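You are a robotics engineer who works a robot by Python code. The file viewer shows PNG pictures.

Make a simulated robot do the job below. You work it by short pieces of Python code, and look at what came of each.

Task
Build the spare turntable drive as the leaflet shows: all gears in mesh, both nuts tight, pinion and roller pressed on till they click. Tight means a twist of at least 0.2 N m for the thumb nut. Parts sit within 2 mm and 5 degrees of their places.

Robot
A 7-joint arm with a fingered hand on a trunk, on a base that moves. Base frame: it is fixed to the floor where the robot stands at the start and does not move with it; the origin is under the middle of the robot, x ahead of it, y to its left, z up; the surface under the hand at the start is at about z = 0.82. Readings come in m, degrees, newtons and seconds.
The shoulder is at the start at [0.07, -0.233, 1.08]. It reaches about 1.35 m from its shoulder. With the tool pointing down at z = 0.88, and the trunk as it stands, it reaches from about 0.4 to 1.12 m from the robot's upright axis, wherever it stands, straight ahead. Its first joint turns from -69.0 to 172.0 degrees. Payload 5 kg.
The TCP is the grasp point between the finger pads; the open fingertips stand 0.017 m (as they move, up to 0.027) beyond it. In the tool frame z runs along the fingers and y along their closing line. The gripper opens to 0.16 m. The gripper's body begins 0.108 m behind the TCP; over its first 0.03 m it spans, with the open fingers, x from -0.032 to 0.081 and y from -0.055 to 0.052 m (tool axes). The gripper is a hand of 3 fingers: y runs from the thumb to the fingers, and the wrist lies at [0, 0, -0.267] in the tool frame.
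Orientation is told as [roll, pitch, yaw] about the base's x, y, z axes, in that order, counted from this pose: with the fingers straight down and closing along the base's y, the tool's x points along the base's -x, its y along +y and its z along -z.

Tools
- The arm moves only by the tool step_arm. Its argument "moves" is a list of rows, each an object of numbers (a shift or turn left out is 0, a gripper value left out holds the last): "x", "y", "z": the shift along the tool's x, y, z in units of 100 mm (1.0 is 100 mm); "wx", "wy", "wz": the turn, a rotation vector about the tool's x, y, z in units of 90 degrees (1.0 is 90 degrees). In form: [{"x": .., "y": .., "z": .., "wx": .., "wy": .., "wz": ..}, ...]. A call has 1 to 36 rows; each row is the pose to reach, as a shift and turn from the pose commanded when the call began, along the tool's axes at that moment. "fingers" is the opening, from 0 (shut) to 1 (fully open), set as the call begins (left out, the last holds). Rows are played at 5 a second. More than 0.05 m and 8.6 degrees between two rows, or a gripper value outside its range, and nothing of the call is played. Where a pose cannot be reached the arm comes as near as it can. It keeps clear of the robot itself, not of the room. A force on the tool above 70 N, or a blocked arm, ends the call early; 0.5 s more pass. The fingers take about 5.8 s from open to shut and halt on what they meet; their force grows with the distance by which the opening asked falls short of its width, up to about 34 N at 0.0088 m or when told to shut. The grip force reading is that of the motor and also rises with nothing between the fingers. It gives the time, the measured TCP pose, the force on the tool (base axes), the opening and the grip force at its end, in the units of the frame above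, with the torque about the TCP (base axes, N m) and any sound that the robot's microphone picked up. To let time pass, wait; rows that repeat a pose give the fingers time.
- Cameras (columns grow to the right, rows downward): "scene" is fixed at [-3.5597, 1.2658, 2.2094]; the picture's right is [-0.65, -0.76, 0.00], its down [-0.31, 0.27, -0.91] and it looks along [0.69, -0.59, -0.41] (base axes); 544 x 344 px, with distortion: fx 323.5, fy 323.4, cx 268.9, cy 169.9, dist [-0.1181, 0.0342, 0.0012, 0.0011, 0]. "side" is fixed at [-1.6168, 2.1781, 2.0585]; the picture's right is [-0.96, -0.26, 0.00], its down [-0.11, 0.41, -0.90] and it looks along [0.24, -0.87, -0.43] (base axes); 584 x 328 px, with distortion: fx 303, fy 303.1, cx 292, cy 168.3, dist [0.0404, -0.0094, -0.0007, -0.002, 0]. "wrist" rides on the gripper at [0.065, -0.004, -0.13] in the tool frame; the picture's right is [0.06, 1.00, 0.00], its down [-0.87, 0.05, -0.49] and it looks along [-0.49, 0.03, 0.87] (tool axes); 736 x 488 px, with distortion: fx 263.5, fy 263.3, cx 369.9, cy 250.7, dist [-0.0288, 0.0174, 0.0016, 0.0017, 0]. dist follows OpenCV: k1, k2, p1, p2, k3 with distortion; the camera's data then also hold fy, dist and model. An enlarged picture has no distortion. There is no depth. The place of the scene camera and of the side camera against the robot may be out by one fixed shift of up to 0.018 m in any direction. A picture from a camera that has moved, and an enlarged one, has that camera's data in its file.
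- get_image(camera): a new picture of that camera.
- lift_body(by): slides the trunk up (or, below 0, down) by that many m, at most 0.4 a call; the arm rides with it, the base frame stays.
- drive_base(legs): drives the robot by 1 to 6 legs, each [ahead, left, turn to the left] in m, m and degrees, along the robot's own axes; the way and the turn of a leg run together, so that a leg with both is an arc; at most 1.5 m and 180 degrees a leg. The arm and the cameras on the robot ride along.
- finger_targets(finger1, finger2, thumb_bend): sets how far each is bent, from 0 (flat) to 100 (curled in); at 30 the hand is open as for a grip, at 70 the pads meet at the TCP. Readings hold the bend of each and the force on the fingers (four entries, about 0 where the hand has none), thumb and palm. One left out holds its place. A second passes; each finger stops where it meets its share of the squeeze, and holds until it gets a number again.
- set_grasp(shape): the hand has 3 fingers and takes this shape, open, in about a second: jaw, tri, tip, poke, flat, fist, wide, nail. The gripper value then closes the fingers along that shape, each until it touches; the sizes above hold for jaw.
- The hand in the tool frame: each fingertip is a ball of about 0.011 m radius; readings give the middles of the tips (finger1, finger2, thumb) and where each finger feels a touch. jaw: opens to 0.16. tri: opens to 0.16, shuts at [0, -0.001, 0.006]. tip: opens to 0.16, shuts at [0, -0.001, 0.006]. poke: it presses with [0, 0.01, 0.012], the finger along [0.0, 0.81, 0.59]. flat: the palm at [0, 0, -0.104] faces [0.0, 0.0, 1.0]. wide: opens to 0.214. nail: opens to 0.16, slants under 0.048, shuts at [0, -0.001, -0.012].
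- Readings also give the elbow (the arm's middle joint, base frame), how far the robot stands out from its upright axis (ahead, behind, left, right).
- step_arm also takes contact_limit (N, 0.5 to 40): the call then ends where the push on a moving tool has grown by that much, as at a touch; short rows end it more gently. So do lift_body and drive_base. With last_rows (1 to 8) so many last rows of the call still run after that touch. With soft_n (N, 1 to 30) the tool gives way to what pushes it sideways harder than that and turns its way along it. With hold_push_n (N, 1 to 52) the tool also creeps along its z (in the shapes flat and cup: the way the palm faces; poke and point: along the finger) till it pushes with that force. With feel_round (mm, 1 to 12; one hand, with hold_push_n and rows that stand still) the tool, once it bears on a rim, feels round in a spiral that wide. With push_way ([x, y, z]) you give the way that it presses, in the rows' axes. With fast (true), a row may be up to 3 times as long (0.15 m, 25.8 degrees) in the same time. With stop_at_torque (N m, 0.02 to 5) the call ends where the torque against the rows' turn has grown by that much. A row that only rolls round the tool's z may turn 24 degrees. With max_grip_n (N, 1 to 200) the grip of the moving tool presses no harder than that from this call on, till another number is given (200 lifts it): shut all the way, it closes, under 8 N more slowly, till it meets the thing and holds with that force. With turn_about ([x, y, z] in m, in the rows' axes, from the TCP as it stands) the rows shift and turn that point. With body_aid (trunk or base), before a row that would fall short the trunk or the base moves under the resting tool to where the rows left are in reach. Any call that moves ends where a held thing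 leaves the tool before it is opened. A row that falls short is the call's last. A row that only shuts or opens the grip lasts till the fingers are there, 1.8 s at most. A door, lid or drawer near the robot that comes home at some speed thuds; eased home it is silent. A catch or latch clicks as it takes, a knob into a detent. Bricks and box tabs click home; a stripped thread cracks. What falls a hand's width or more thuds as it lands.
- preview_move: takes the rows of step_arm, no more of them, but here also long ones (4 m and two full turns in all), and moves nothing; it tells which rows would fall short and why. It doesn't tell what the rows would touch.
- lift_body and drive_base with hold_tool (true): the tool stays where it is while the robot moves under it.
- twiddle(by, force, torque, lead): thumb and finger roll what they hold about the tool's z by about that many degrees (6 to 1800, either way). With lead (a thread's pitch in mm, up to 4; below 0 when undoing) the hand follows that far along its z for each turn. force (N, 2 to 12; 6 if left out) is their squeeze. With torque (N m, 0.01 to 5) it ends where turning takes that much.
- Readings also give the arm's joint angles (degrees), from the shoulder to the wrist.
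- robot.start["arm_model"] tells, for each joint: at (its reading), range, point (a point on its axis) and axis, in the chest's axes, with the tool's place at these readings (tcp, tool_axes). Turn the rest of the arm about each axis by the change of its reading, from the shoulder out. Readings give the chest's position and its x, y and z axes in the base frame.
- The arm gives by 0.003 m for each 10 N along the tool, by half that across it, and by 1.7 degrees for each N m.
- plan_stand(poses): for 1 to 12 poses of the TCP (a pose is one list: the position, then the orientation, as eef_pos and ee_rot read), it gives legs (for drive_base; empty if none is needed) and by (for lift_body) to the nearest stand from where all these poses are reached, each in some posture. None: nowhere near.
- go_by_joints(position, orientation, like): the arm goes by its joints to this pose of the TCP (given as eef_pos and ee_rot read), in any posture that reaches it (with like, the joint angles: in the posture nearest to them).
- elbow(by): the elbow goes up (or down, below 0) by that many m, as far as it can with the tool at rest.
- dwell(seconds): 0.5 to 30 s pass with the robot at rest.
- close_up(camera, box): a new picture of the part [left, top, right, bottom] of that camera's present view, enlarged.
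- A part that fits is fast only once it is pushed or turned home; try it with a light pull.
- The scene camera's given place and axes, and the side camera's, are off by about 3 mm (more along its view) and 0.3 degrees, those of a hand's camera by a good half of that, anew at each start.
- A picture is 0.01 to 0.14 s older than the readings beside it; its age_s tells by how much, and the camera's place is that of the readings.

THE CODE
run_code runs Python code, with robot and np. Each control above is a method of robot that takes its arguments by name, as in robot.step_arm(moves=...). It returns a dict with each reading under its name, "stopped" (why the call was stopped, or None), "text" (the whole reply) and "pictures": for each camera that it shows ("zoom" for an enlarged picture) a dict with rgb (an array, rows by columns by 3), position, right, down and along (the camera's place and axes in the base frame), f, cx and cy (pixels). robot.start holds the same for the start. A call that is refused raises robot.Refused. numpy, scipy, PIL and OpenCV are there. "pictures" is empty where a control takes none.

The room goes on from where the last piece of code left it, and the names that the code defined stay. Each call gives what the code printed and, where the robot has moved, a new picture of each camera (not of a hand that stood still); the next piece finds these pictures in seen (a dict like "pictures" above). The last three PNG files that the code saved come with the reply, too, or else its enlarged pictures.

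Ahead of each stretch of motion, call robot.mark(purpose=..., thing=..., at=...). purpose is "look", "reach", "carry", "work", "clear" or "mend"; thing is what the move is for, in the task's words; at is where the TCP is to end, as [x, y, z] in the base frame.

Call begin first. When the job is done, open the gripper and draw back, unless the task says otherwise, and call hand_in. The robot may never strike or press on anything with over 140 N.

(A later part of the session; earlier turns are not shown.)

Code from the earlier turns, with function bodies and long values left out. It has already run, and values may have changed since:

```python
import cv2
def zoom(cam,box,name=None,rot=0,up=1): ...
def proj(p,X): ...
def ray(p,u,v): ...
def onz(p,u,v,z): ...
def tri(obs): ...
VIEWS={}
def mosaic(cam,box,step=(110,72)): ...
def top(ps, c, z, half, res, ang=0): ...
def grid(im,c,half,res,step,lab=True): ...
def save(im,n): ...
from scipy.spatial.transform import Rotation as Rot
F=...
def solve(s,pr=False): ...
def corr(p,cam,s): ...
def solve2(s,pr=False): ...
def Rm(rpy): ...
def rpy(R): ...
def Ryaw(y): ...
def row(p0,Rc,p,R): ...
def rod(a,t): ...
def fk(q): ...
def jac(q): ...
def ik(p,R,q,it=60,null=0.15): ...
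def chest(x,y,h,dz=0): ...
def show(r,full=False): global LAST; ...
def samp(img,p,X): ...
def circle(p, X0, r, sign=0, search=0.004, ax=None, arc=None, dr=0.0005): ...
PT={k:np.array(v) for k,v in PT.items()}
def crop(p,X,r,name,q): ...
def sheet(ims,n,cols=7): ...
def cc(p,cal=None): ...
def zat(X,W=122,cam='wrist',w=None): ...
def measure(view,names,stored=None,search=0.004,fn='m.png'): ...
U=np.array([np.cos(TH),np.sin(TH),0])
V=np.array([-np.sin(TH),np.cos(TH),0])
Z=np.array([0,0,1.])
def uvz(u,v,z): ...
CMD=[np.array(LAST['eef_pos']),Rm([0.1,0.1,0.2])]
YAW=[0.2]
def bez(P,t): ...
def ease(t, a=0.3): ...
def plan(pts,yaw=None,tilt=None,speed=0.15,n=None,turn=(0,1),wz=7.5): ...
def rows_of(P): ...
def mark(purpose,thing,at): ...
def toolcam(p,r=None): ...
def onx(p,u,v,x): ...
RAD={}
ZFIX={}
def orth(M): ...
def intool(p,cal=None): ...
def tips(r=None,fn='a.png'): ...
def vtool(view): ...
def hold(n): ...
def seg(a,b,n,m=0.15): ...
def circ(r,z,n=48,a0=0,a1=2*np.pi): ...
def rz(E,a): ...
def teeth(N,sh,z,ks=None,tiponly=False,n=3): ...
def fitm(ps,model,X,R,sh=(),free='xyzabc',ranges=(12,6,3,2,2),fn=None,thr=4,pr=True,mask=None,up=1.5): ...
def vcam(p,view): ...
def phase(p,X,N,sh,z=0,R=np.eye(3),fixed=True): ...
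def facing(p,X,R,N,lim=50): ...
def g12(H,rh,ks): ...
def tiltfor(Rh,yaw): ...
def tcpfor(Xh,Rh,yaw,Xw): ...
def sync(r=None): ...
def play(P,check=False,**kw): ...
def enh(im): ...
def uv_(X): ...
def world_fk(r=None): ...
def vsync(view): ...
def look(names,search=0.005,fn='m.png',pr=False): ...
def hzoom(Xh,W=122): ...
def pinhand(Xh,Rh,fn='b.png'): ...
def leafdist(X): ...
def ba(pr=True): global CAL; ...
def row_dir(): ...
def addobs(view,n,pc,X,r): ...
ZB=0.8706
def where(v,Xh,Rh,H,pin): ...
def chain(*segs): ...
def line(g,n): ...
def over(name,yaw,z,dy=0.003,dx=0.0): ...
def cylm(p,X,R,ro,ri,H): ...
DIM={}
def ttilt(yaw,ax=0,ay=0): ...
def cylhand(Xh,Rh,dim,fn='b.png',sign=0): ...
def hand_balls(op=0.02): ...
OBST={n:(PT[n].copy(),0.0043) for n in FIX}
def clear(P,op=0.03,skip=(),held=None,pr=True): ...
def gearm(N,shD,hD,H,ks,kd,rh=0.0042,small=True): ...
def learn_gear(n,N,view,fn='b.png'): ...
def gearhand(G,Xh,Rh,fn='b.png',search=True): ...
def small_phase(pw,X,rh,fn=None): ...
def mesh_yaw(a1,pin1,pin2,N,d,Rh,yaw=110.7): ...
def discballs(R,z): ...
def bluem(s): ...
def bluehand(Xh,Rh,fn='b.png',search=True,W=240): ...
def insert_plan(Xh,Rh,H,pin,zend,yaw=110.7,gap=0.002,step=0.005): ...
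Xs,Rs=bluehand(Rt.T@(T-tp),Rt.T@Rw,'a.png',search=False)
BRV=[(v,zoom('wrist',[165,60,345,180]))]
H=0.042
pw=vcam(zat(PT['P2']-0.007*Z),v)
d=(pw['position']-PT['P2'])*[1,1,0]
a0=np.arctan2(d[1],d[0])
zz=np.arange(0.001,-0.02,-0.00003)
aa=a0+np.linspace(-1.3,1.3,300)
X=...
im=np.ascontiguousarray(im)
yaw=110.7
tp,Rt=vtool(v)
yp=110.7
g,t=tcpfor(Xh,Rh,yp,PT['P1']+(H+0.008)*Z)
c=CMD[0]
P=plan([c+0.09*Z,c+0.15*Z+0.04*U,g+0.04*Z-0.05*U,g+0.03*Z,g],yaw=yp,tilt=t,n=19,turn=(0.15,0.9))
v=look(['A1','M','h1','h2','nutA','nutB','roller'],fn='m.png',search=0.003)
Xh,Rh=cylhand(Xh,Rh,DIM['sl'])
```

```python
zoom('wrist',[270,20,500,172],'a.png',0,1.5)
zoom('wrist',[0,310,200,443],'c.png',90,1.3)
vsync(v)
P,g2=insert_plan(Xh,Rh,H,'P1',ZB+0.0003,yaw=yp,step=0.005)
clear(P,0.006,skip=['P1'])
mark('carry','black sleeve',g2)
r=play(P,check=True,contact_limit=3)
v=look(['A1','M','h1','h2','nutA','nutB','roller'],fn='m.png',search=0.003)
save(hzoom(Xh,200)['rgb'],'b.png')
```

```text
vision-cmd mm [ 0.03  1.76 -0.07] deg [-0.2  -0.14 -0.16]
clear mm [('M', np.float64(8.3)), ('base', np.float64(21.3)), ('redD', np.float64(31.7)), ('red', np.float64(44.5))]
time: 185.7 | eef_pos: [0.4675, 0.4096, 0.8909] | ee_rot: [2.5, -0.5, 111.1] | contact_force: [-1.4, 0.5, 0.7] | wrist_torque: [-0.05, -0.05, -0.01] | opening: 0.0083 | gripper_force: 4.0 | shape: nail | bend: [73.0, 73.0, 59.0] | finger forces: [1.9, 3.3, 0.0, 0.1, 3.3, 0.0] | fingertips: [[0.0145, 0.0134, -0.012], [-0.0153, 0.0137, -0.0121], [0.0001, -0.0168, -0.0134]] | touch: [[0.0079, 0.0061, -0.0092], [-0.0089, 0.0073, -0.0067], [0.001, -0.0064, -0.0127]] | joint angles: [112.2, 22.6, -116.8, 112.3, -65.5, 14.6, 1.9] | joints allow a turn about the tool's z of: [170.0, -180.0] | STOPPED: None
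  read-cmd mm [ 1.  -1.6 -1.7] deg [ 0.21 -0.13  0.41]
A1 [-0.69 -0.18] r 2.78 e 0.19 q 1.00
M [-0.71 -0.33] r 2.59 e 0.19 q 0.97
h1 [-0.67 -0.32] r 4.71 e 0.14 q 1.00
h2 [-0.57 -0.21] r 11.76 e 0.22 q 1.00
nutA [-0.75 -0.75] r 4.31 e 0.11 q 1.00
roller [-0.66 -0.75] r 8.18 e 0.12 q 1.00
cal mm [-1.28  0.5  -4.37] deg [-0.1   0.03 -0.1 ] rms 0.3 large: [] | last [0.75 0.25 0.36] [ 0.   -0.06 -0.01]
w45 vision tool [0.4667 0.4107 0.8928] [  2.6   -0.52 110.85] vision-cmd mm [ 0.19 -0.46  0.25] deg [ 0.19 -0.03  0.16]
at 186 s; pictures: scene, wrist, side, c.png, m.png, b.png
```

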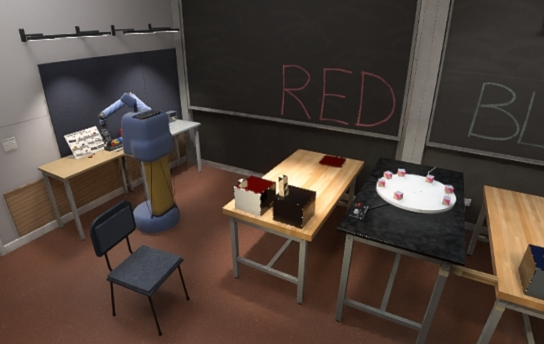

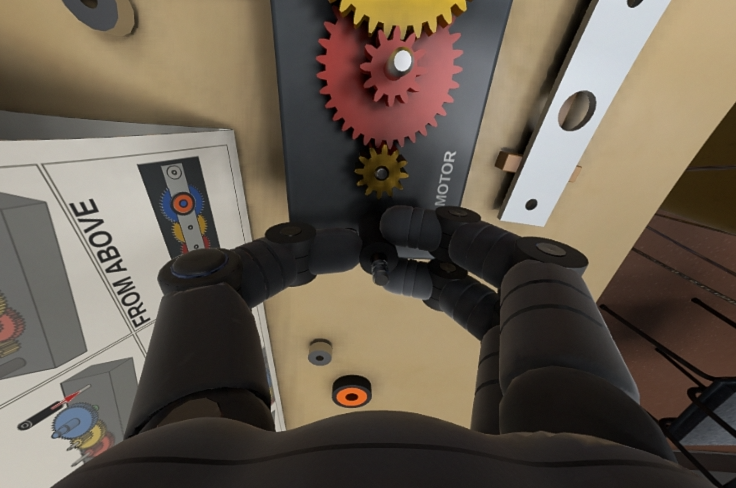

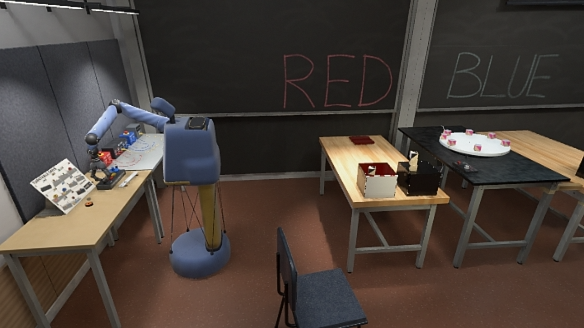

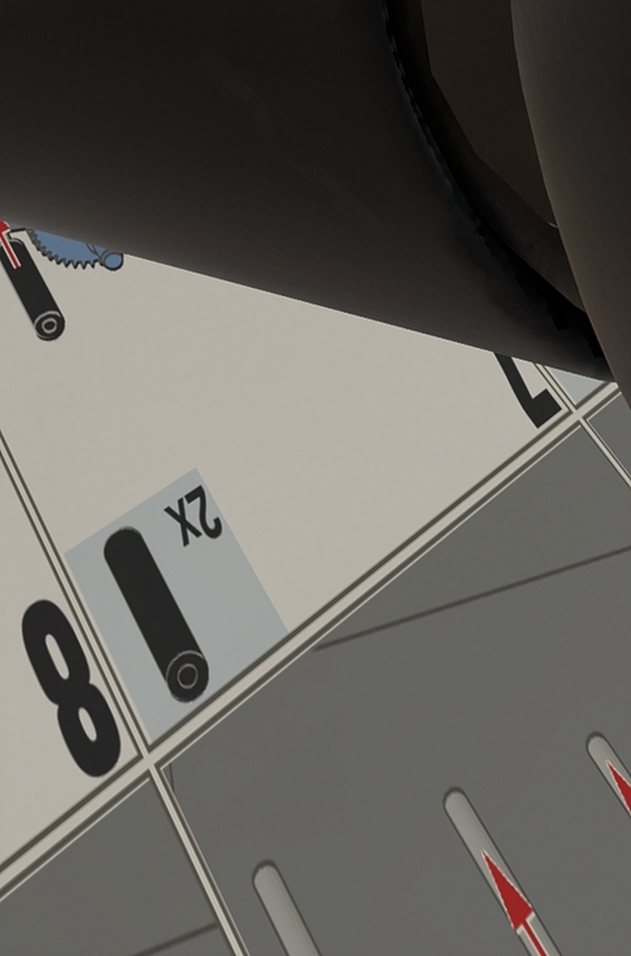

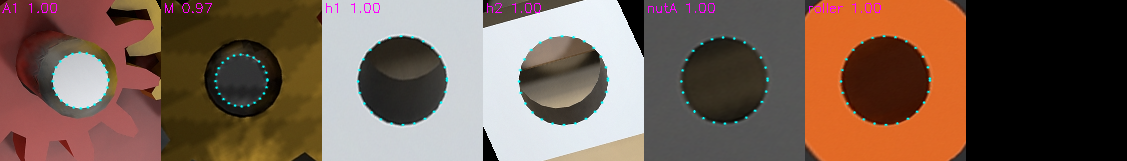

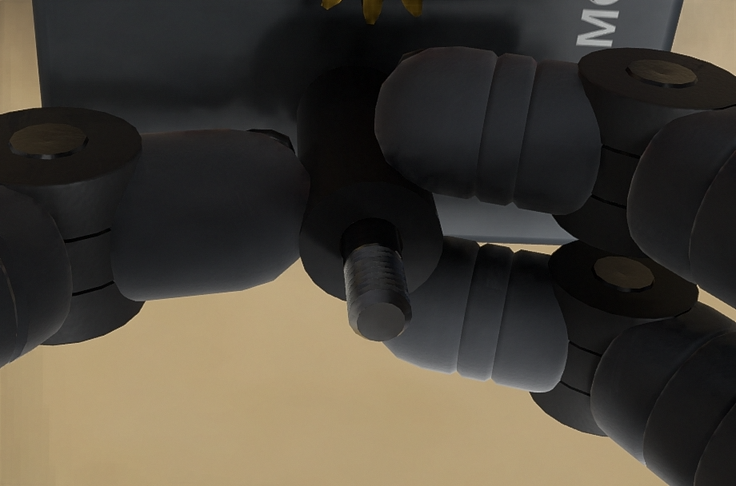

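```python
wt=intool(robot.start['pictures']['wrist'])
print('nail40 finger knuckle',onx(wt,594,263,0.028),'distal',onx(wt,495,218,0.027),'thumb knuckle',onx(wt,171,269,0.016),'distal',onx(wt,259,230,0.014))
print('knuckle outer',onx(wt,635,276,0.028),onx(wt,552,256,0.028),'distal outer',onx(wt,519,220,0.027),'thumb outer',onx(wt,126,283,0.015),onx(wt,233,234,0.013))
print('finger2 distal',onx(wt,478,273,-0.003),'with x=.0255:',onx(wt,495,218,0.0255),onx(wt,478,273,-0.0045))
bx=(PT['h1']-PT['h5']); bx/=np.linalg.norm(bx); by=np.cross(Z,bx); by/=np.linalg.norm(by); RBr=np.c_[bx,by,np.cross(bx,by)]; XBr=(PT['h1']+PT['h5'])/2
HX={n:(PT[n]-XBr)@bx for n in('h1','h2','h3','h4','h5')}; print(uv_(XBr),np.degrees(np.arctan2(bx[1],bx[0])),{n:round(x*1000,2) for n,x in HX.items()})
def brm(s):
    L,W=s[0]/1000,s[1]/1000
    return np.vstack([circ(RAD[n],0,40)+[HX[n],0,0,0,0,0] for n in HX]+[seg([-L,W,0],[L,W,0],120,.01),seg([-L,-W,0],[L,-W,0],120,.01),seg([L,-W,0],[L,W,0],20,.05),seg([-L,-W,0],[-L,W,0],20,.05)])
ps=[vcam(BRV[0][1],BRV[0][0])]+[vcam(p,'w0') for p in VIEWS['w0'][:3]+VIEWS['w0'][5:7]]
_,_,SBR,_=fitm(ps,brm,XBr,RBr,[141,19],'',ranges=(10,6,3,2),fn='a.png')
for sgn in(1,-1): fitm(ps[0],lambda s:seg([0.08,sgn*SBR[1]/1000,-s[0]/1000],[.14,sgn*SBR[1]/1000,-s[0]/1000],40),XBr,RBr,[6],'',ranges=(3,2,2))
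w0=vcam(robot.start['pictures']['wrist'],'w0')
print('base corners',[uv_(onz(w0,*proj(robot.start['pictures']['wrist'],np.array([0.8-q[1]*0.0005,0.74-q[0]*0.0005,0.82])),ZB)) for q in[F[c][0] for c in('c1','c2','c3','c4')]])
print(uv_(PT['P1']),uv_(PT['P2']),np.linalg.norm(PT['P1']-PT['P2']),np.degrees(np.arctan2(*(PT['P1']-PT['P2'])[1::-1])))
for yw in(285.5,105.5):
    P=plan([CMD[0]+0.12*Z,XBr+0.15*Z,XBr+0.01*Z],yaw=yw,tilt=[0,0,0],n=30,turn=(.2,.9),wz=14); print(yw,len(P),robot.preview_move(moves=rows_of(P))['text'])
```

```text
nail40 finger knuckle [ 0.028   0.0699 -0.0625] distal [ 0.027   0.0532 -0.025 ] thumb knuckle [ 0.016  -0.0686 -0.0621] distal [ 0.014  -0.0531 -0.0251]
knuckle outer [ 0.028   0.0776 -0.069 ] [ 0.028   0.0578 -0.0595] distal outer [ 0.027   0.064  -0.0255] thumb outer [ 0.015  -0.0779 -0.0694] [ 0.013  -0.0636 -0.0286]
finger2 distal [-0.003   0.0537 -0.0246] with x=.0255: [ 0.0255  0.0554 -0.021 ] [-0.0045  0.055  -0.0223]
[0.4452 0.0877 0.8402] 105.44539862814607 {'h1': np.float64(125.22), 'h2': np.float64(60.87), 'h3': np.float64(6.19), 'h4': np.float64(-42.49), 'h5': np.float64(-125.22)}
fit X [386.28 238.01 840.15] axis deg [-0.  0.] phase 105.45 sh [141.24  19.06] | med 0.01 inl 883/480 sd [0.01 0.  ]
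fit X [386.28 238.01 840.15] axis deg [-0.  0.] phase 105.45 sh [6.12] | med 0.01 inl 40/40 sd [0.04]
numpy/_core/fromnumeric.py:3860: RuntimeWarning: Mean of empty slice.
  return _methods._mean(a, axis=axis, dtype=dtype,
numpy/_core/_methods.py:144: RuntimeWarning: invalid value encountered in scalar divide
  ret = ret.dtype.type(ret / rcount)
fit X [386.28 238.01 840.15] axis deg [-0.  0.] phase 105.45 sh [6.] | med nan inl 0/40 sd [25.]
base corners [array([0.6309, 0.2473, 0.8706]), array([0.5237, 0.2469, 0.8706]), array([ 0.5251, -0.05  ,  0.8706]), array([ 0.6323, -0.0502,  0.8706])]
[0.5784 0.2226 0.9303] [ 0.5792 -0.0278  0.9303] 0.25043235886984366 110.68894594871774
285.5 30 every row is in reach
fingertips at the last pose, as now bent (base frame): [[0.396, 0.254, 0.861], [0.405, 0.226, 0.861], [0.371, 0.232, 0.862]]
105.5 30 every row is in reach
fingertips at the last pose, as now bent (base frame): [[0.379, 0.218, 0.861], [0.37, 0.247, 0.861], [0.404, 0.241, 0.862]]
at 186 s; pictures: scene, wrist, side, a.png
```

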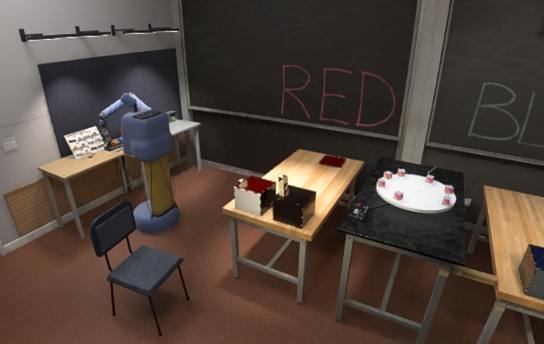

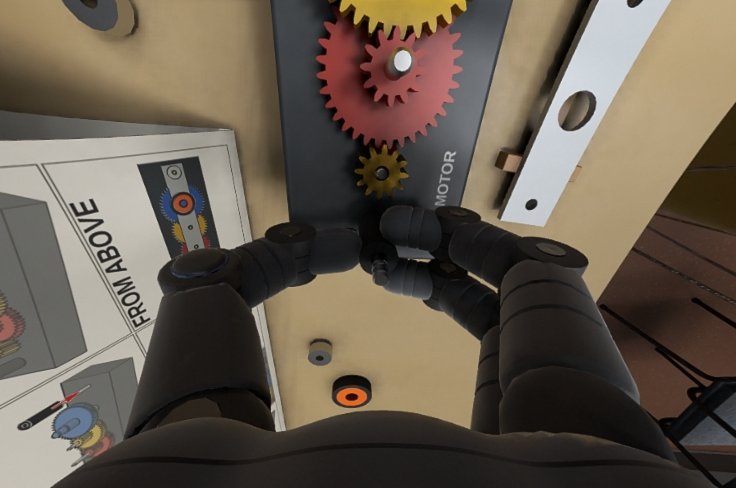

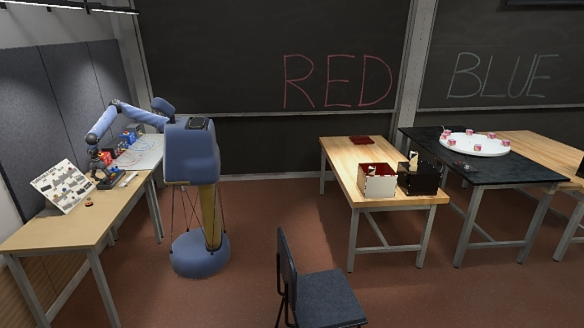

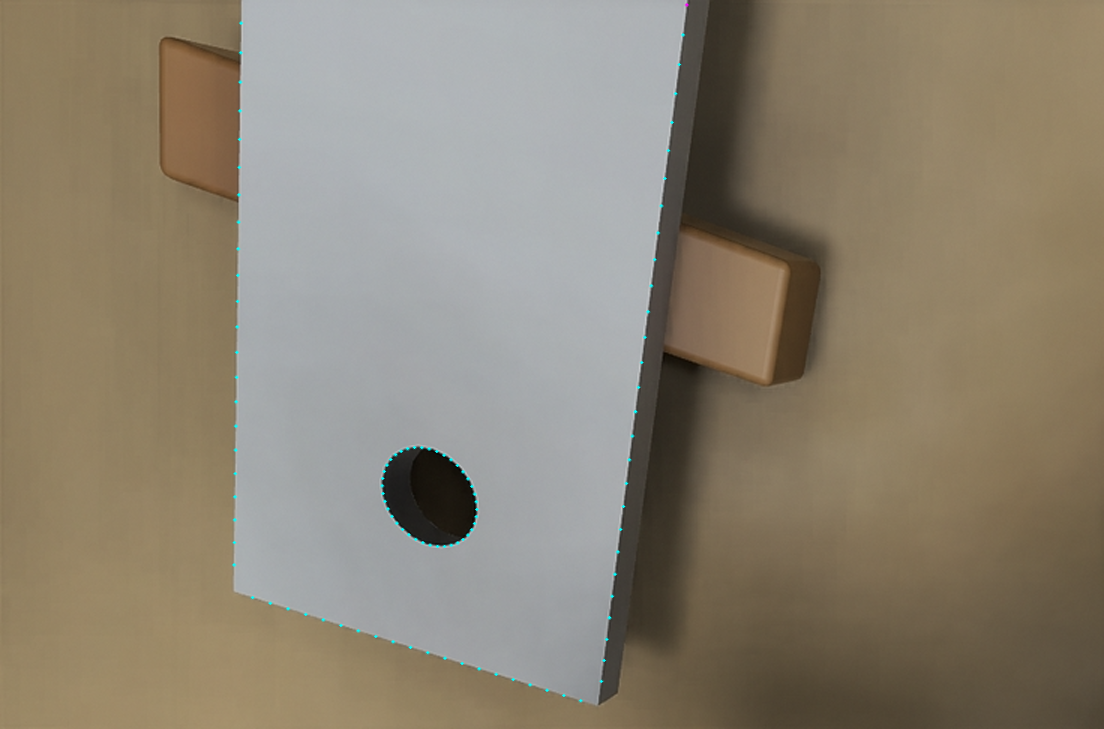

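```python
def hand_balls(op=0.02):
    B=[]; h=op/2
    for x,s,r in((.015,1,.0103),(-.015,1,.0103),(0,-1,.0118)):
        K=np.array([[x,s*(h+.011),-.012,r],[x,s*(h+.0335),-.025,r+.0008],[x,s*(h*.55+.059),-.0625,r+.002],[x,s*.035,-.10,r+.004]])
        for a,b in zip(K,K[1:]):
            for t in np.arange(0,1,.15): B.append(a+(b-a)*t)
    B+=[[0,.018,-.135,.036],[0,-.02,-.135,.036],[.07,0,-.135,.018],[0,0,-.2,.035],[0,0,-.267,.05],[0,0,-.36,.075]]
    return np.array(B)
def plan_turn(pts,yaw,tilt,n,r0,r1,a=0.18):
    # position eased over all rows, yaw eased over rows r0..r1
    P=plan(pts,tilt=tilt,n=n); y0=YAW[0]; out=[]
    for i,(p,R,_) in enumerate(P):
        y=y0+(yaw-y0)*ease(np.clip((i+1-r0)/(r1-r0),0,1),a); out.append((p,R@Ryaw(y0).T@Ryaw(y),y))
    print('max turn/row',np.abs(np.diff([y0]+[o[2] for o in out])).max()); return out
vsync(v)
g=CMD[0]*[1,1,0]+0.944*Z
mark('clear','black sleeve',g)
r=play(chain(lambda:hold(3),lambda:plan([g],tilt=[0,0,0],n=5)),check=True,fingers=0.044/0.16)
OBST['sl1']=(np.r_[PT['P1'][:2],ZB+.042],.01)
COM=-0.0023; PT['brg']=XBr+COM*bx; yaw=285.45
g=over('brg',yaw,0.8250,dy=0.0008)
P=plan_turn([CMD[0]+0.03*Z-0.04*U,g+0.16*Z+0.03*V-0.02*U,g+0.10*Z-0.02*U,g+0.038*Z],yaw,[0,0,0],28,0,26)
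assert clear(P,0.044)>0.004
mark('reach','bridge plate',g)
r=play(P,check=True)
v=look(['h2','h3','h4','h5','A1','A2','P2','M'],fn='m.png',search=0.004)
```

```text
vision-cmd mm [ 0.19 -0.46  0.25] deg [ 0.19 -0.03  0.16]
time: 188.7 | eef_pos: [0.467, 0.4103, 0.9426] | ee_rot: [0.1, -0.3, 111.1] | contact_force: [-0.4, -0.2, 0.0] | wrist_torque: [0.0, -0.06, -0.02] | opening: 0.0424 | gripper_force: 0.1 | shape: nail | bend: [63.0, 63.0, 50.0] | finger forces: [0.0, 0.0, 0.1, 0.1, 0.0, 0.1] | fingertips: [[0.0146, 0.0332, -0.0112], [-0.0144, 0.0322, -0.0118], [-0.0002, -0.0343, -0.0132]] | joint angles: [116.3, 23.0, -115.1, 114.1, -67.2, 16.1, 3.4] | joints allow a turn about the tool's z of: [170.0, -180.0] | STOPPED: None
  read-cmd mm [ 0.3 -0.4 -1.4] deg [0.24 0.2  0.25]
max turn/row 8.154253731764754
clear mm [('base', np.float64(19.5)), ('blueD', np.float64(20.9)), ('yelD', np.float64(24.2)), ('P1', np.float64(25.5))]
time: 194.6 | eef_pos: [0.3866, 0.2354, 0.8644] | ee_rot: [-0.3, 0.2, -74.4] | contact_force: [0.1, -0.4, 0.1] | wrist_torque: [0.02, 0.0, 0.0] | opening: 0.0424 | gripper_force: 0.2 | shape: nail | bend: [63.0, 63.0, 50.0] | finger forces: [0.1, 0.0, 0.0, 0.1, 0.1, 0.1] | fingertips: [[0.0146, 0.0332, -0.0112], [-0.0144, 0.0322, -0.0118], [-0.0002, -0.0343, -0.0132]] | joint angles: [119.3, 33.7, -128.4, 136.4, -58.4, 2.5, -165.0] | joints allow a turn about the tool's z of: [340.0, 0.0] | STOPPED: None
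  read-cmd mm [ 0.5 -0.2  1.4] deg [0.11 0.34 0.15]
h2 [ 1.33 -3.01] r 11.81 e 0.27 q 0.97
h3 [ 1.34 -3.17] r 4.75 e 0.13 q 1.00
h4 [ 1.41 -3.34] r 4.73 e 0.16 q 1.00
h5 [ 1.55 -3.86] r 4.74 e 0.13 q 1.00
P2 [-4.16  4.16] r 3.03 e 0.52 q 0.16
cal mm [-1.28  0.5  -4.37] deg [-0.1   0.03 -0.1 ] rms 0.3 large: [] | last [-1.22  2.88 -0.44] [0.11 0.03 0.01]
w46 vision tool [0.3854 0.236  0.8627] [ -0.29   0.24 -74.64] vision-cmd mm [-0.76  0.44 -0.31] deg [ 0.15  0.35 -0.09]
at 195 s; pictures: scene, wrist, side, m.png
```

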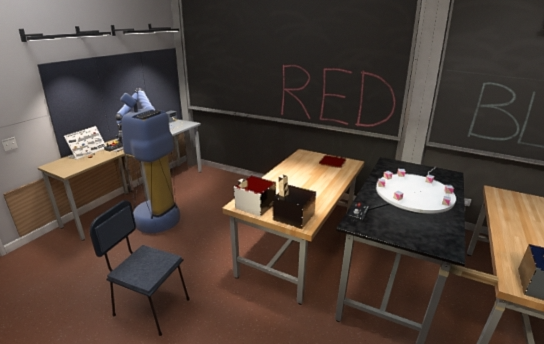

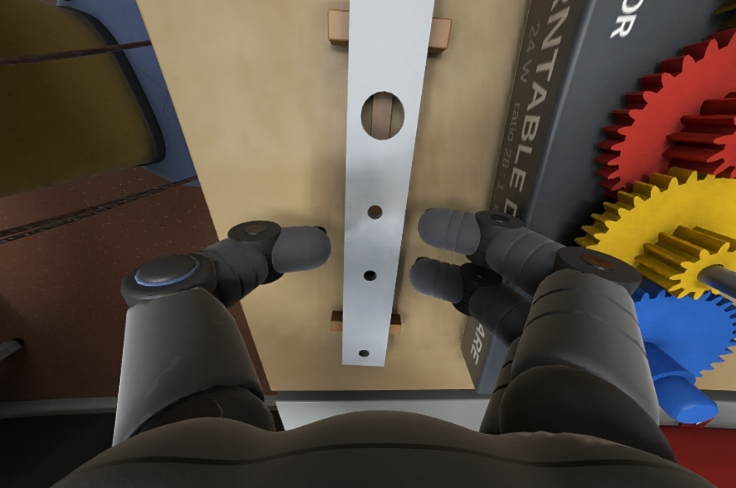

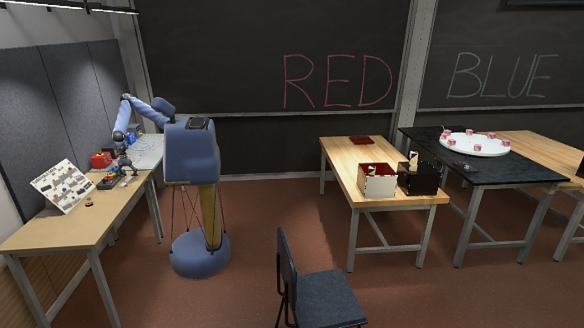

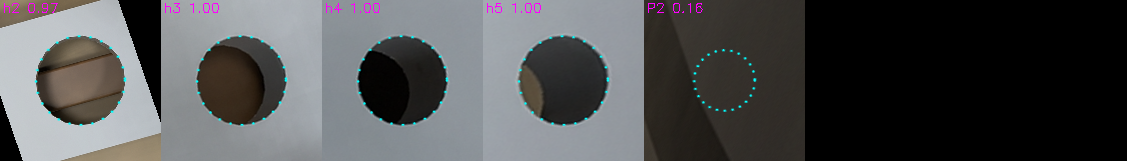

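```python
vsync(v); XBr=(PT['h1']+PT['h5'])/2; PT['brg']=XBr+COM*bx
g=over('brg',yaw,XBr[2]-0.0160,dy=0.0003)
P=chain(lambda:plan([g+0.028*Z],yaw=yaw,tilt=ttilt(yaw,-1.2),n=3),lambda:line(g,7)); clear(P,0.044)
mark('reach','bridge plate',g)
r=play(P,check=True,contact_limit=4)
v=look(['h2','h3','h4','h5'],fn='m.png',search=0.005)
tp,Rt=vtool(v); print('plate middle in tool',Rt.T@(PT['brg']-0.003*Z-tp)*1000, np.degrees(Rt.T@bx))
zoom('wrist',[250,170,490,330],'b.png',0,1.5)
```

```text
vision-cmd mm [-0.76  0.44 -0.31] deg [ 0.15  0.35 -0.09]
clear mm [('base', np.float64(4.3)), ('yelD', np.float64(13.5)), ('blueD', np.float64(15.5)), ('redD', np.float64(32.1))]
time: 196.9 | eef_pos: [0.3875, 0.2321, 0.8242] | ee_rot: [1.5, -0.2, -74.1] | contact_force: [-0.7, -0.3, 0.7] | wrist_torque: [0.03, -0.12, 0.04] | opening: 0.0424 | gripper_force: 0.0 | shape: nail | bend: [63.0, 63.0, 50.0] | finger forces: [1.5, 0.1, 0.0, 0.0, 0.0, 0.1] | fingertips: [[0.0153, 0.0321, -0.0121], [-0.0144, 0.0322, -0.0118], [-0.0002, -0.0343, -0.0132]] | touch: [[0.0157, 0.0795, -0.0444], -, -] | joint angles: [112.9, 34.2, -126.5, 135.9, -61.3, -4.1, -165.7] | joints allow a turn about the tool's z of: [340.0, 0.0] | STOPPED: None
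  read-cmd mm [ 0.8 -3.6 -0. ] deg [-0.11 -0.34  0.45]
h2 [ 2.63 -3.33] r 11.66 e 0.39 q 0.78
h3 [ 2.52 -2.76] r 4.68 e 0.18 q 1.00
h4 [ 2.37 -2.23] r 4.66 e 0.17 q 1.00
h5 [ 2.13 -1.28] r 4.65 e 0.24 q 1.00
cal mm [-1.28  0.5  -4.37] deg [-0.1   0.03 -0.1 ] rms 0.3 large: [] | last [-2.67  3.25  1.26] [-0.02 -0.01 -0.02]
w47 vision tool [0.3868 0.235  0.8248] [  1.65  -0.14 -74.14] vision-cmd mm [ 0.12 -0.7   0.56] deg [-0.02 -0.47  0.41]
plate middle in tool [  0.6739   0.7305 -12.4247] [57.2941  0.4202 -0.1305]
at 197 s; pictures: scene, wrist, side, m.png, b.png
```

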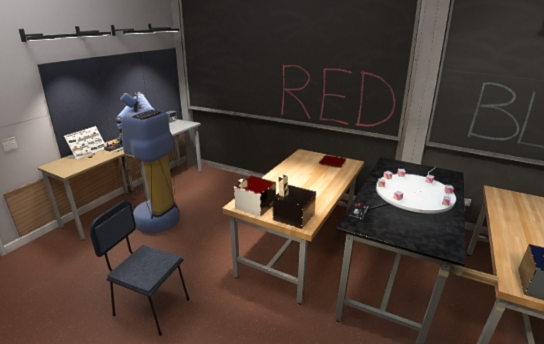

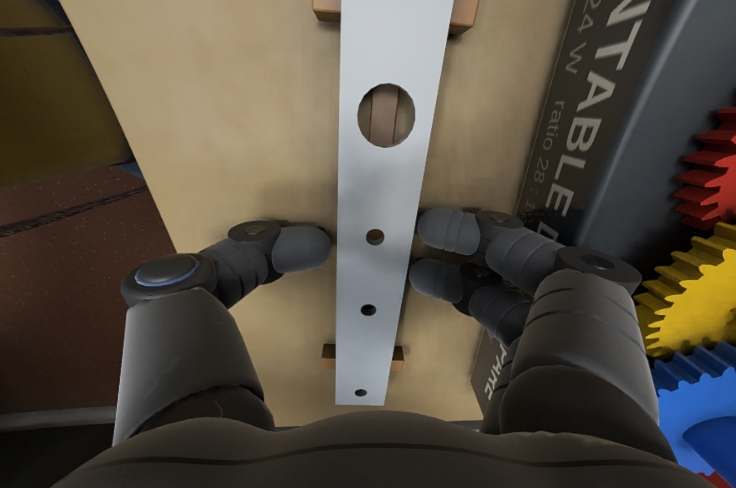

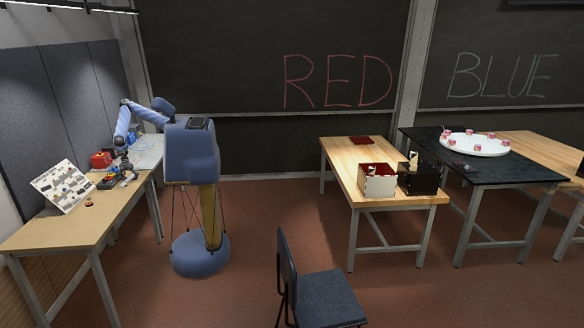

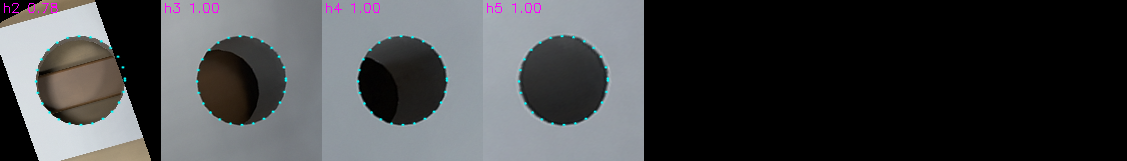

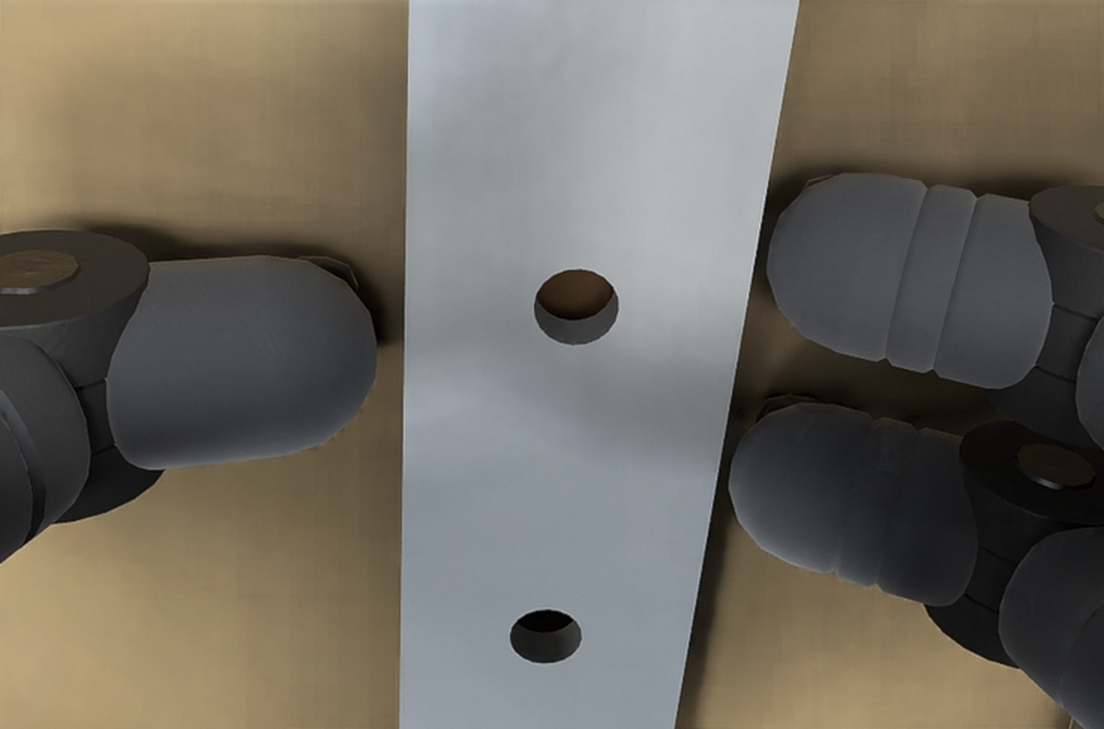

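```python
mark('reach','bridge plate',CMD[0])
r=play(hold(6),fingers=0,max_grip_n=7.9)
EBR=np.vstack([circ(RAD[n],0,40)+[HX[n],0,0,0,0,0] for n in HX]+[seg([-.141,s*.01906,0],[.141,s*.01906,0],160,.01) for s in(1,-1)]+[seg([-.14124,-.019,0],[-.14124,.019,0],20,.05)])
def brhand(Xh,Rh,fn='b.png'):
    p0=intool(zoom('wrist',[120,70,640,415]))
    Xh,Rh=fitm(p0,lambda s:EBR,Xh,Rh,ranges=(8,6,4,2),pr=False,fn=fn)[:2]
    ps=[hzoom(Xh+Rh[:,0]*HX[n],W) for n,W in(('h2',170),('h3',150),('h4',130),('h5',122))]
    return fitm(ps,lambda s:EBR,Xh,Rh,ranges=(6,4,2,2))[:2]
Xh,Rh=brhand(Rt.T@(XBr-tp),Rt.T@RBr)
if min(r['finger forces'][i] for i in(0,1,4))>1.5:
    g=CMD[0]+0.005*Z; mark('carry','bridge plate',g)
    r=play(plan([g],n=5)); Xh,Rh=brhand(Xh,Rh)
```

```text
time: 198.9 | eef_pos: [0.388, 0.2322, 0.8238] | ee_rot: [1.3, 0.0, -74.1] | contact_force: [-0.3, 0.0, 0.4] | mean force: [0.01, -0.04, 0.21] | wrist_torque: [0.01, -0.02, -0.04] | opening: 0.034 | gripper_force: 8.3 | shape: nail | bend: [67.0, 67.0, 51.0] | finger forces: [2.9, 3.0, 0.1, 0.1, 5.9, 0.0] | fingertips: [[0.0152, 0.0276, -0.012], [-0.0152, 0.0269, -0.0127], [-0.0004, -0.0283, -0.014]] | touch: [[0.0153, 0.0182, -0.0117], [-0.0148, 0.0177, -0.0119], [0.0001, -0.0202, -0.0124]] | joint angles: [112.9, 34.2, -126.5, 135.8, -61.3, -3.9, -165.8] | joints allow a turn about the tool's z of: [340.0, 0.0] | STOPPED: None
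  read-cmd mm [ 1.3 -3.5 -0.4] deg [ 0.03 -0.1   0.45]
fit X [  3.32  -0.1  -16.69] axis deg [-0.12  1.38] phase 0.35 sh [] | med 0.01 inl 420/540 sd [0.01 0.   0.02 0.07 0.01 0.  ]
time: 200.1 | eef_pos: [0.3889, 0.2347, 0.8279] | ee_rot: [1.3, 0.0, -74.1] | contact_force: [0.9, 0.9, -1.7] | wrist_torque: [-0.03, 0.01, -0.01] | opening: 0.0342 | gripper_force: 8.1 | shape: nail | bend: [67.0, 67.0, 51.0] | finger forces: [2.9, 2.9, 0.1, 0.0, 5.7, 0.0] | fingertips: [[0.0152, 0.0276, -0.012], [-0.0152, 0.0269, -0.0127], [-0.0004, -0.0283, -0.014]] | touch: [[0.0141, 0.0184, -0.0122], [-0.0146, 0.0174, -0.0124], [0.0007, -0.0196, -0.0134]] | joint angles: [113.3, 34.3, -126.2, 135.9, -61.5, -3.3, -165.7] | joints allow a turn about the tool's z of: [340.0, 0.0] | STOPPED: None
  read-cmd mm [ 2.2 -1.  -1.3] deg [ 0.03 -0.1   0.45]
fit X [  3.33  -0.07 -16.49] axis deg [-0.04  1.78] phase 0.34 sh [] | med 0.01 inl 416/540 sd [0.01 0.   0.02 0.07 0.01 0.  ]
at 200 s; pictures: scene, wrist, side, b.png
```

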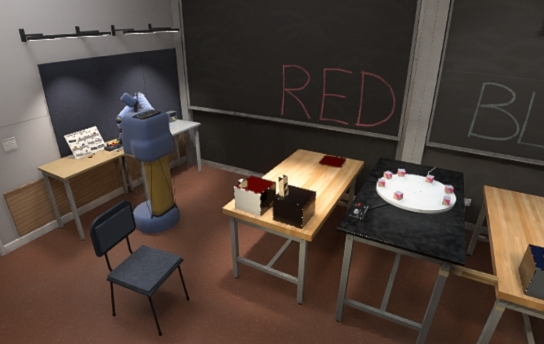

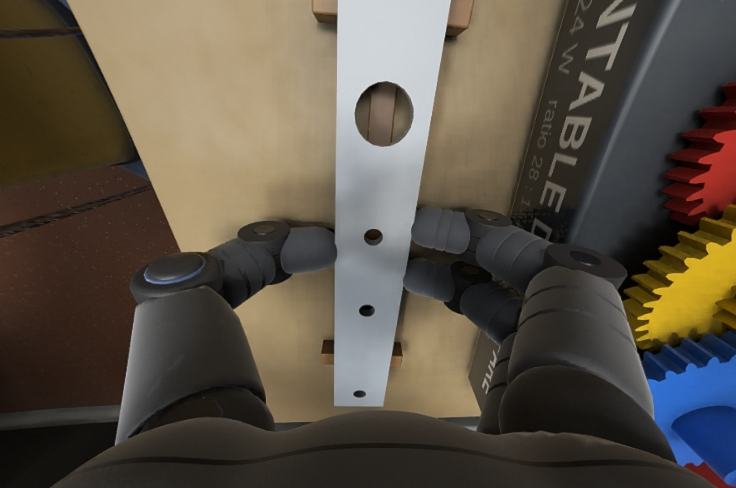

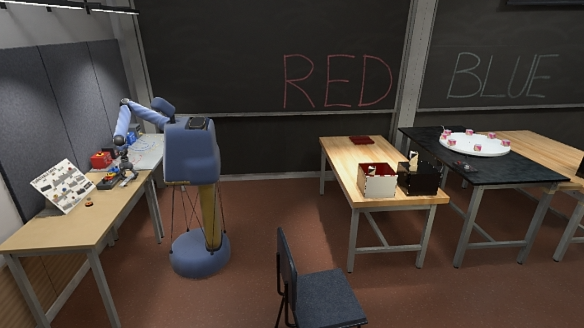

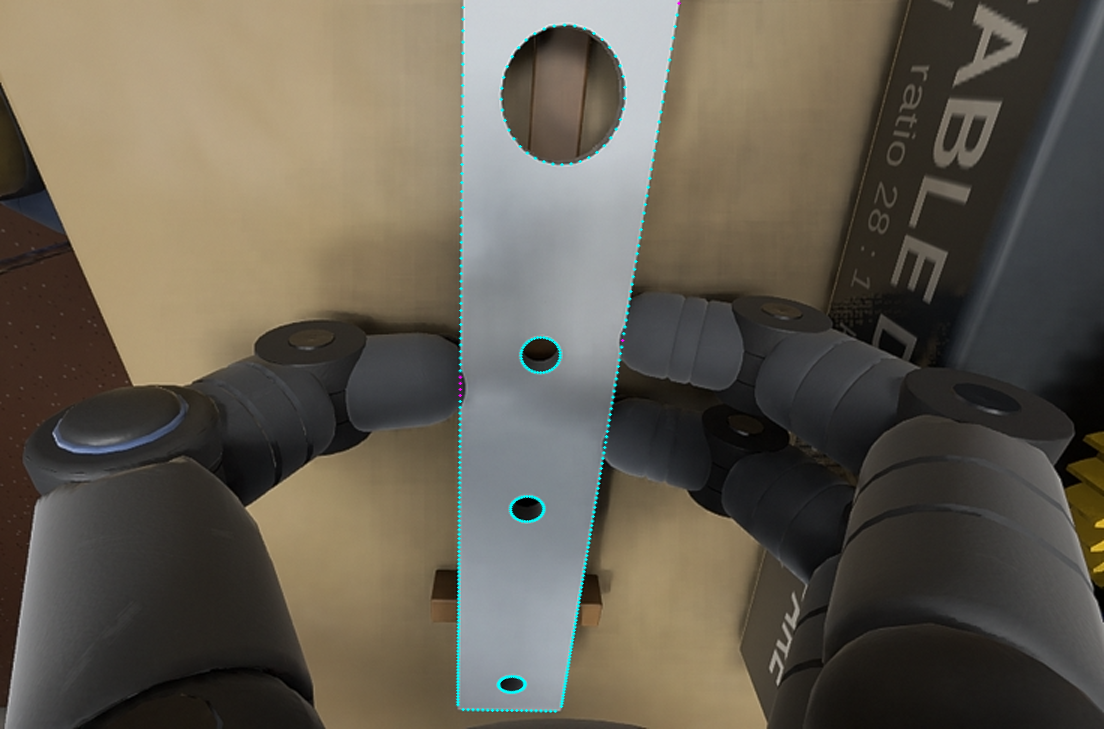

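```python
from scipy.interpolate import CubicHermiteSpline, PchipInterpolator
def keyed(keys):
    # keys: (row, position, yaw, tool tilt [ax,ay] in deg)
    t0=np.degrees(Rot.from_matrix(Ryaw(YAW[0]).T@CMD[1]).as_rotvec())
    T=[0]+[k[0] for k in keys]; Y=np.array([np.r_[uv_(CMD[0]),YAW[0],t0]]+[np.r_[uv_(k[1]),k[2],k[3],0] for k in keys])
    D=PchipInterpolator(T,Y).derivative()(T); D[0]=0; D[-1]=0; S_=CubicHermiteSpline(T,Y,D)(np.arange(1,T[-1]+1))
    return S_
def topose(S_):
    P=[(uvz(*s[:3]),Ryaw(s[3])@Rot.from_rotvec(np.radians(s[4:7])).as_matrix(),s[3]) for s in S_]
    pr=[(CMD[0],CMD[1])]+P; print('max step',max(np.linalg.norm(a[0]-b[0]) for a,b in zip(pr,P)).round(3),max(np.degrees(Rot.from_matrix(a[1].T@b[1]).magnitude()) for a,b in zip(pr,P)).round(2)); return P
def bridge_target(Xh,Rh,zb):
    ex=(PT['P2']-PT['P1'])*[1,1,0]; ex/=np.linalg.norm(ex); Rw=np.c_[ex,np.cross(Z,ex),Z]; Xw=(PT['P1']+PT['P2'])/2*[1,1,0]+(zb+0.006)*Z
    Rt=Rw@Rh.T; y=rpy(Rt)[2]; return Xw-Rt@Xh,Rt,y
g,Rg,yg=bridge_target(Xh,Rh,0.941); tg=np.degrees(Rot.from_matrix(Ryaw(yg).T@Rg).as_rotvec())[:2]; print(g,yg,tg)
c=CMD[0]; top_=c*[1,1,0]-0.012*U
S_=keyed([(5,top_+0.002*U+0.885*Z,YAW[0],tg),(10,top_+0.955*Z,YAW[0],tg),(18,top_*0.75+g*[.25,.25,0]+0.965*Z,YAW[0],tg),(32,g+0.018*Z,YAW[0],tg),(36,g,YAW[0],tg)])
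S_[:,3]=YAW[0]+(yg-YAW[0])*ease(np.clip((np.arange(1,37)-8)/26,0,1),0.18)
P=topose(S_)
BRB=[[x+0.003,y,-.0135,.005] for x in np.linspace(-.139,.139,36) for y in(-.016,0,.016)]
clear(P,0.034,held=BRB); assert clear(P,0.034,held=BRB,skip=['base'])>0.004
mark('carry','bridge plate',g)
r=play(P,check=True)
Xh,Rh=brhand(Xh,Rh)
```

```text
[0.5064 0.2967 0.9305] 111.03259691915137 [-1.7804 -0.043 ]
max step 0.018 8.15
clear mm [('blue', np.float64(6.5)), ('P2', np.float64(8.3)), ('P1', np.float64(8.7)), ('base', np.float64(10.3))]
clear mm [('blue', np.float64(6.5)), ('P2', np.float64(8.3)), ('P1', np.float64(8.7)), ('A2', np.float64(16.6))]
time: 207.7 | eef_pos: [0.5058, 0.2955, 0.9294] | ee_rot: [1.8, 0.1, 111.2] | contact_force: [-0.5, 0.3, -1.1] | wrist_torque: [0.02, -0.01, 0.02] | opening: 0.0329 | gripper_force: 8.0 | shape: nail | bend: [67.0, 67.0, 52.0] | finger forces: [3.6, 3.6, 0.0, 0.0, 7.2, 0.0] | fingertips: [[0.0152, 0.0276, -0.012], [-0.0152, 0.0269, -0.0127], [0.0, -0.0287, -0.0129]] | touch: [[0.0156, 0.018, -0.0124], [-0.0146, 0.018, -0.0119], [-0.0008, -0.0201, -0.0132]] | joint angles: [116.3, 35.0, -117.5, 118.4, -70.1, 14.8, -5.4] | joints allow a turn about the tool's z of: [180.0, -170.0] | STOPPED: None
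  read-cmd mm [-0.6 -1.2 -1.1] deg [-0.14 -0.03  0.17]
fit X [  3.34  -0.36 -16.  ] axis deg [-0.02  0.16] phase 0.32 sh [] | med 0.00 inl 414/540 sd [0.01 0.   0.02 0.08 0.01 0.  ]
at 208 s; pictures: scene, wrist, side, b.png
```

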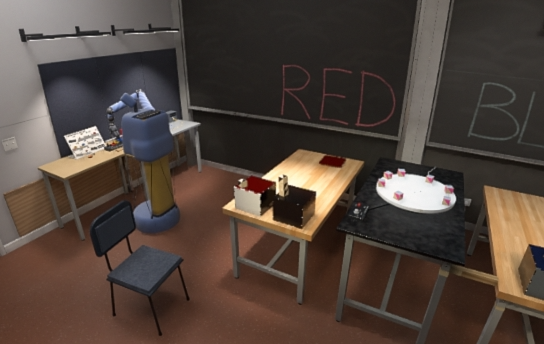

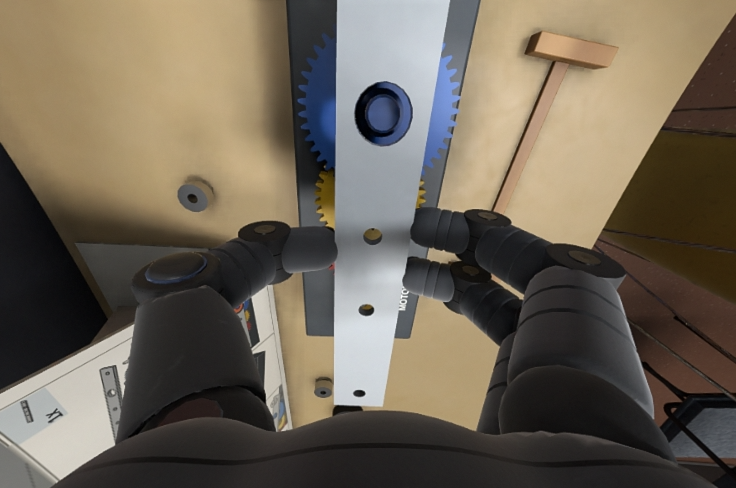

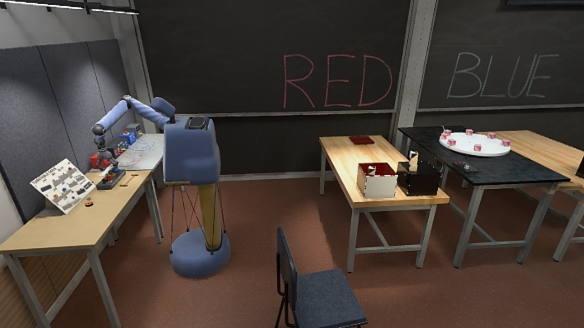

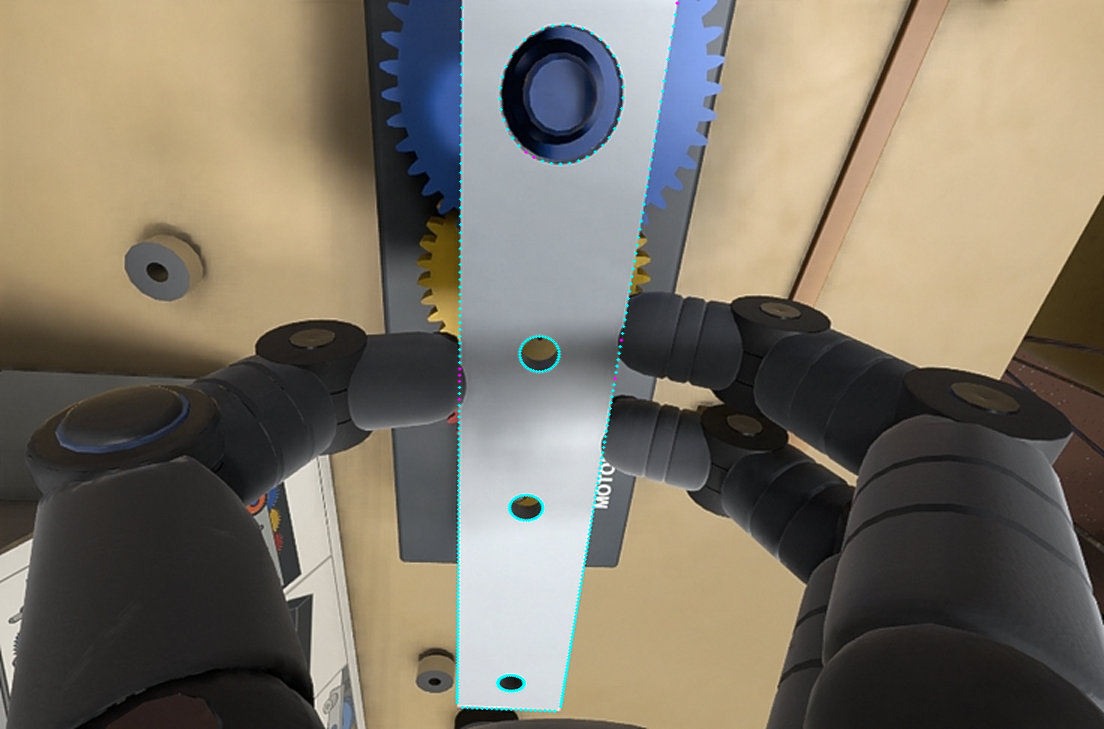

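```python
ct=intool({}); addobs('w37','stub',ct,Xs,0.00674); tp,Rt=vtool('w37'); PT['stub']=tp+Rt@Xs; RBw=Rt@Rs; ZFIX['stub']=(PT['stub'][2],0.0002)
v=look(['stub','nutA','nutB'],fn='m.png',search=0.004); tp,Rt=vtool(v)
pw=vcam(zoom('wrist',[260,25,500,185]),v)
X,R,_,_=fitm(pw,lambda s:bluem([6.74,10.98,12,28]),PT['stub'],RBw,free='xyzc',ranges=(5,3,2,2),fn='a.png'); print('stub vs A3',uv_(X-PT['A3'])*1000,uv_(PT['stub']-PT['A3'])*1000)
def brwhere(v,Xh,Rh):
    tp,Rt=vtool(v); X=tp+Rt@Xh; R=Rt@Rh
    for h,n in(('h1','P2'),('h2','stub'),('h3','A2'),('h4','A1'),('h5','P1')):
        B=X+R@[HX[h],0,-0.006]; print(n,(uv_(B-PT[n])*1000).round(2),'over base',round((B[2]-ZB)*1000,2))
    print('lean',np.degrees(uv_(R[:,2])[:2]).round(2))
brwhere(v,Xh,Rh)
# base edges now against the first view
ex=(PT['P2']-PT['P1'])*[1,1,0]; ex/=np.linalg.norm(ex); RBS=np.c_[ex,np.cross(Z,ex),Z]; XBS=(PT['P1']+PT['P2'])/2*[1,1,0]+(ZB-0.001)*Z
def basem(s): return np.vstack([seg([-.14,k*s[0]/1000,0],[.14,k*s[0]/1000,0],150,.01) for k in(1,-1)])
fitm([vcam(p,'w0') for p in VIEWS['w0'][5:18]],basem,XBS,RBS,[53.5],'xc',ranges=(6,3,2))
fitm([vcam(zoom('wrist',[260,y,500,y+159]),v) for y in(0,190)],basem,XBS,RBS,[53.5],'xc',ranges=(6,3,2))
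```

```text
stub [-1.06  0.39] r 6.71 e 0.32 q 0.77
nutA [-0.63 -0.45] r 4.30 e 0.13 q 1.00
nutB [-1.2  0. ] r 4.32 e 0.09 q 1.00
cal mm [-1.28  0.5  -4.37] deg [-0.1   0.03 -0.1 ] rms 0.3 large: [] | last [ 1.01 -0.36  0.37] [ 0.03 -0.    0.03]
w48 vision tool [0.5068 0.2966 0.9306] [  1.89   0.05 111.12] vision-cmd mm [ 0.43 -0.12  0.06] deg [-0.13  0.06  0.09]
fit X [529.58 236.54 932.32] axis deg [-0.01  0.  ] phase 0.06 sh [] | med 0.25 inl 367/594 sd [0.01 0.01 0.03 0.01]
stub vs A3 [-0.1968 -0.2907 12.9702] [-0.2464 -0.2676 13.0254]
P2 [ 0.74 -0.34 10.38] over base 70.15
stub [0.85 0.   8.28] over base 70.05
A2 [ 0.52 -0.25 18.23] over base 69.97
A1 [ 0.44 -0.23 18.15] over base 69.9
P1 [ 0.29 -0.2   9.99] over base 69.77
lean [1.72 0.1 ]
fit X [508.73 293.82 869.6 ] axis deg [0. 0.] phase -69.33 sh [53.84] | med 0.23 inl 463/300 sd [0.01 0.01 0.01]
fit X [508.31 293.82 869.6 ] axis deg [0. 0.] phase -69.3 sh [54.39] | med 0.01 inl 183/300 sd [0.01 0.01 0.01]
at 208 s; pictures: m.png, a.png
```

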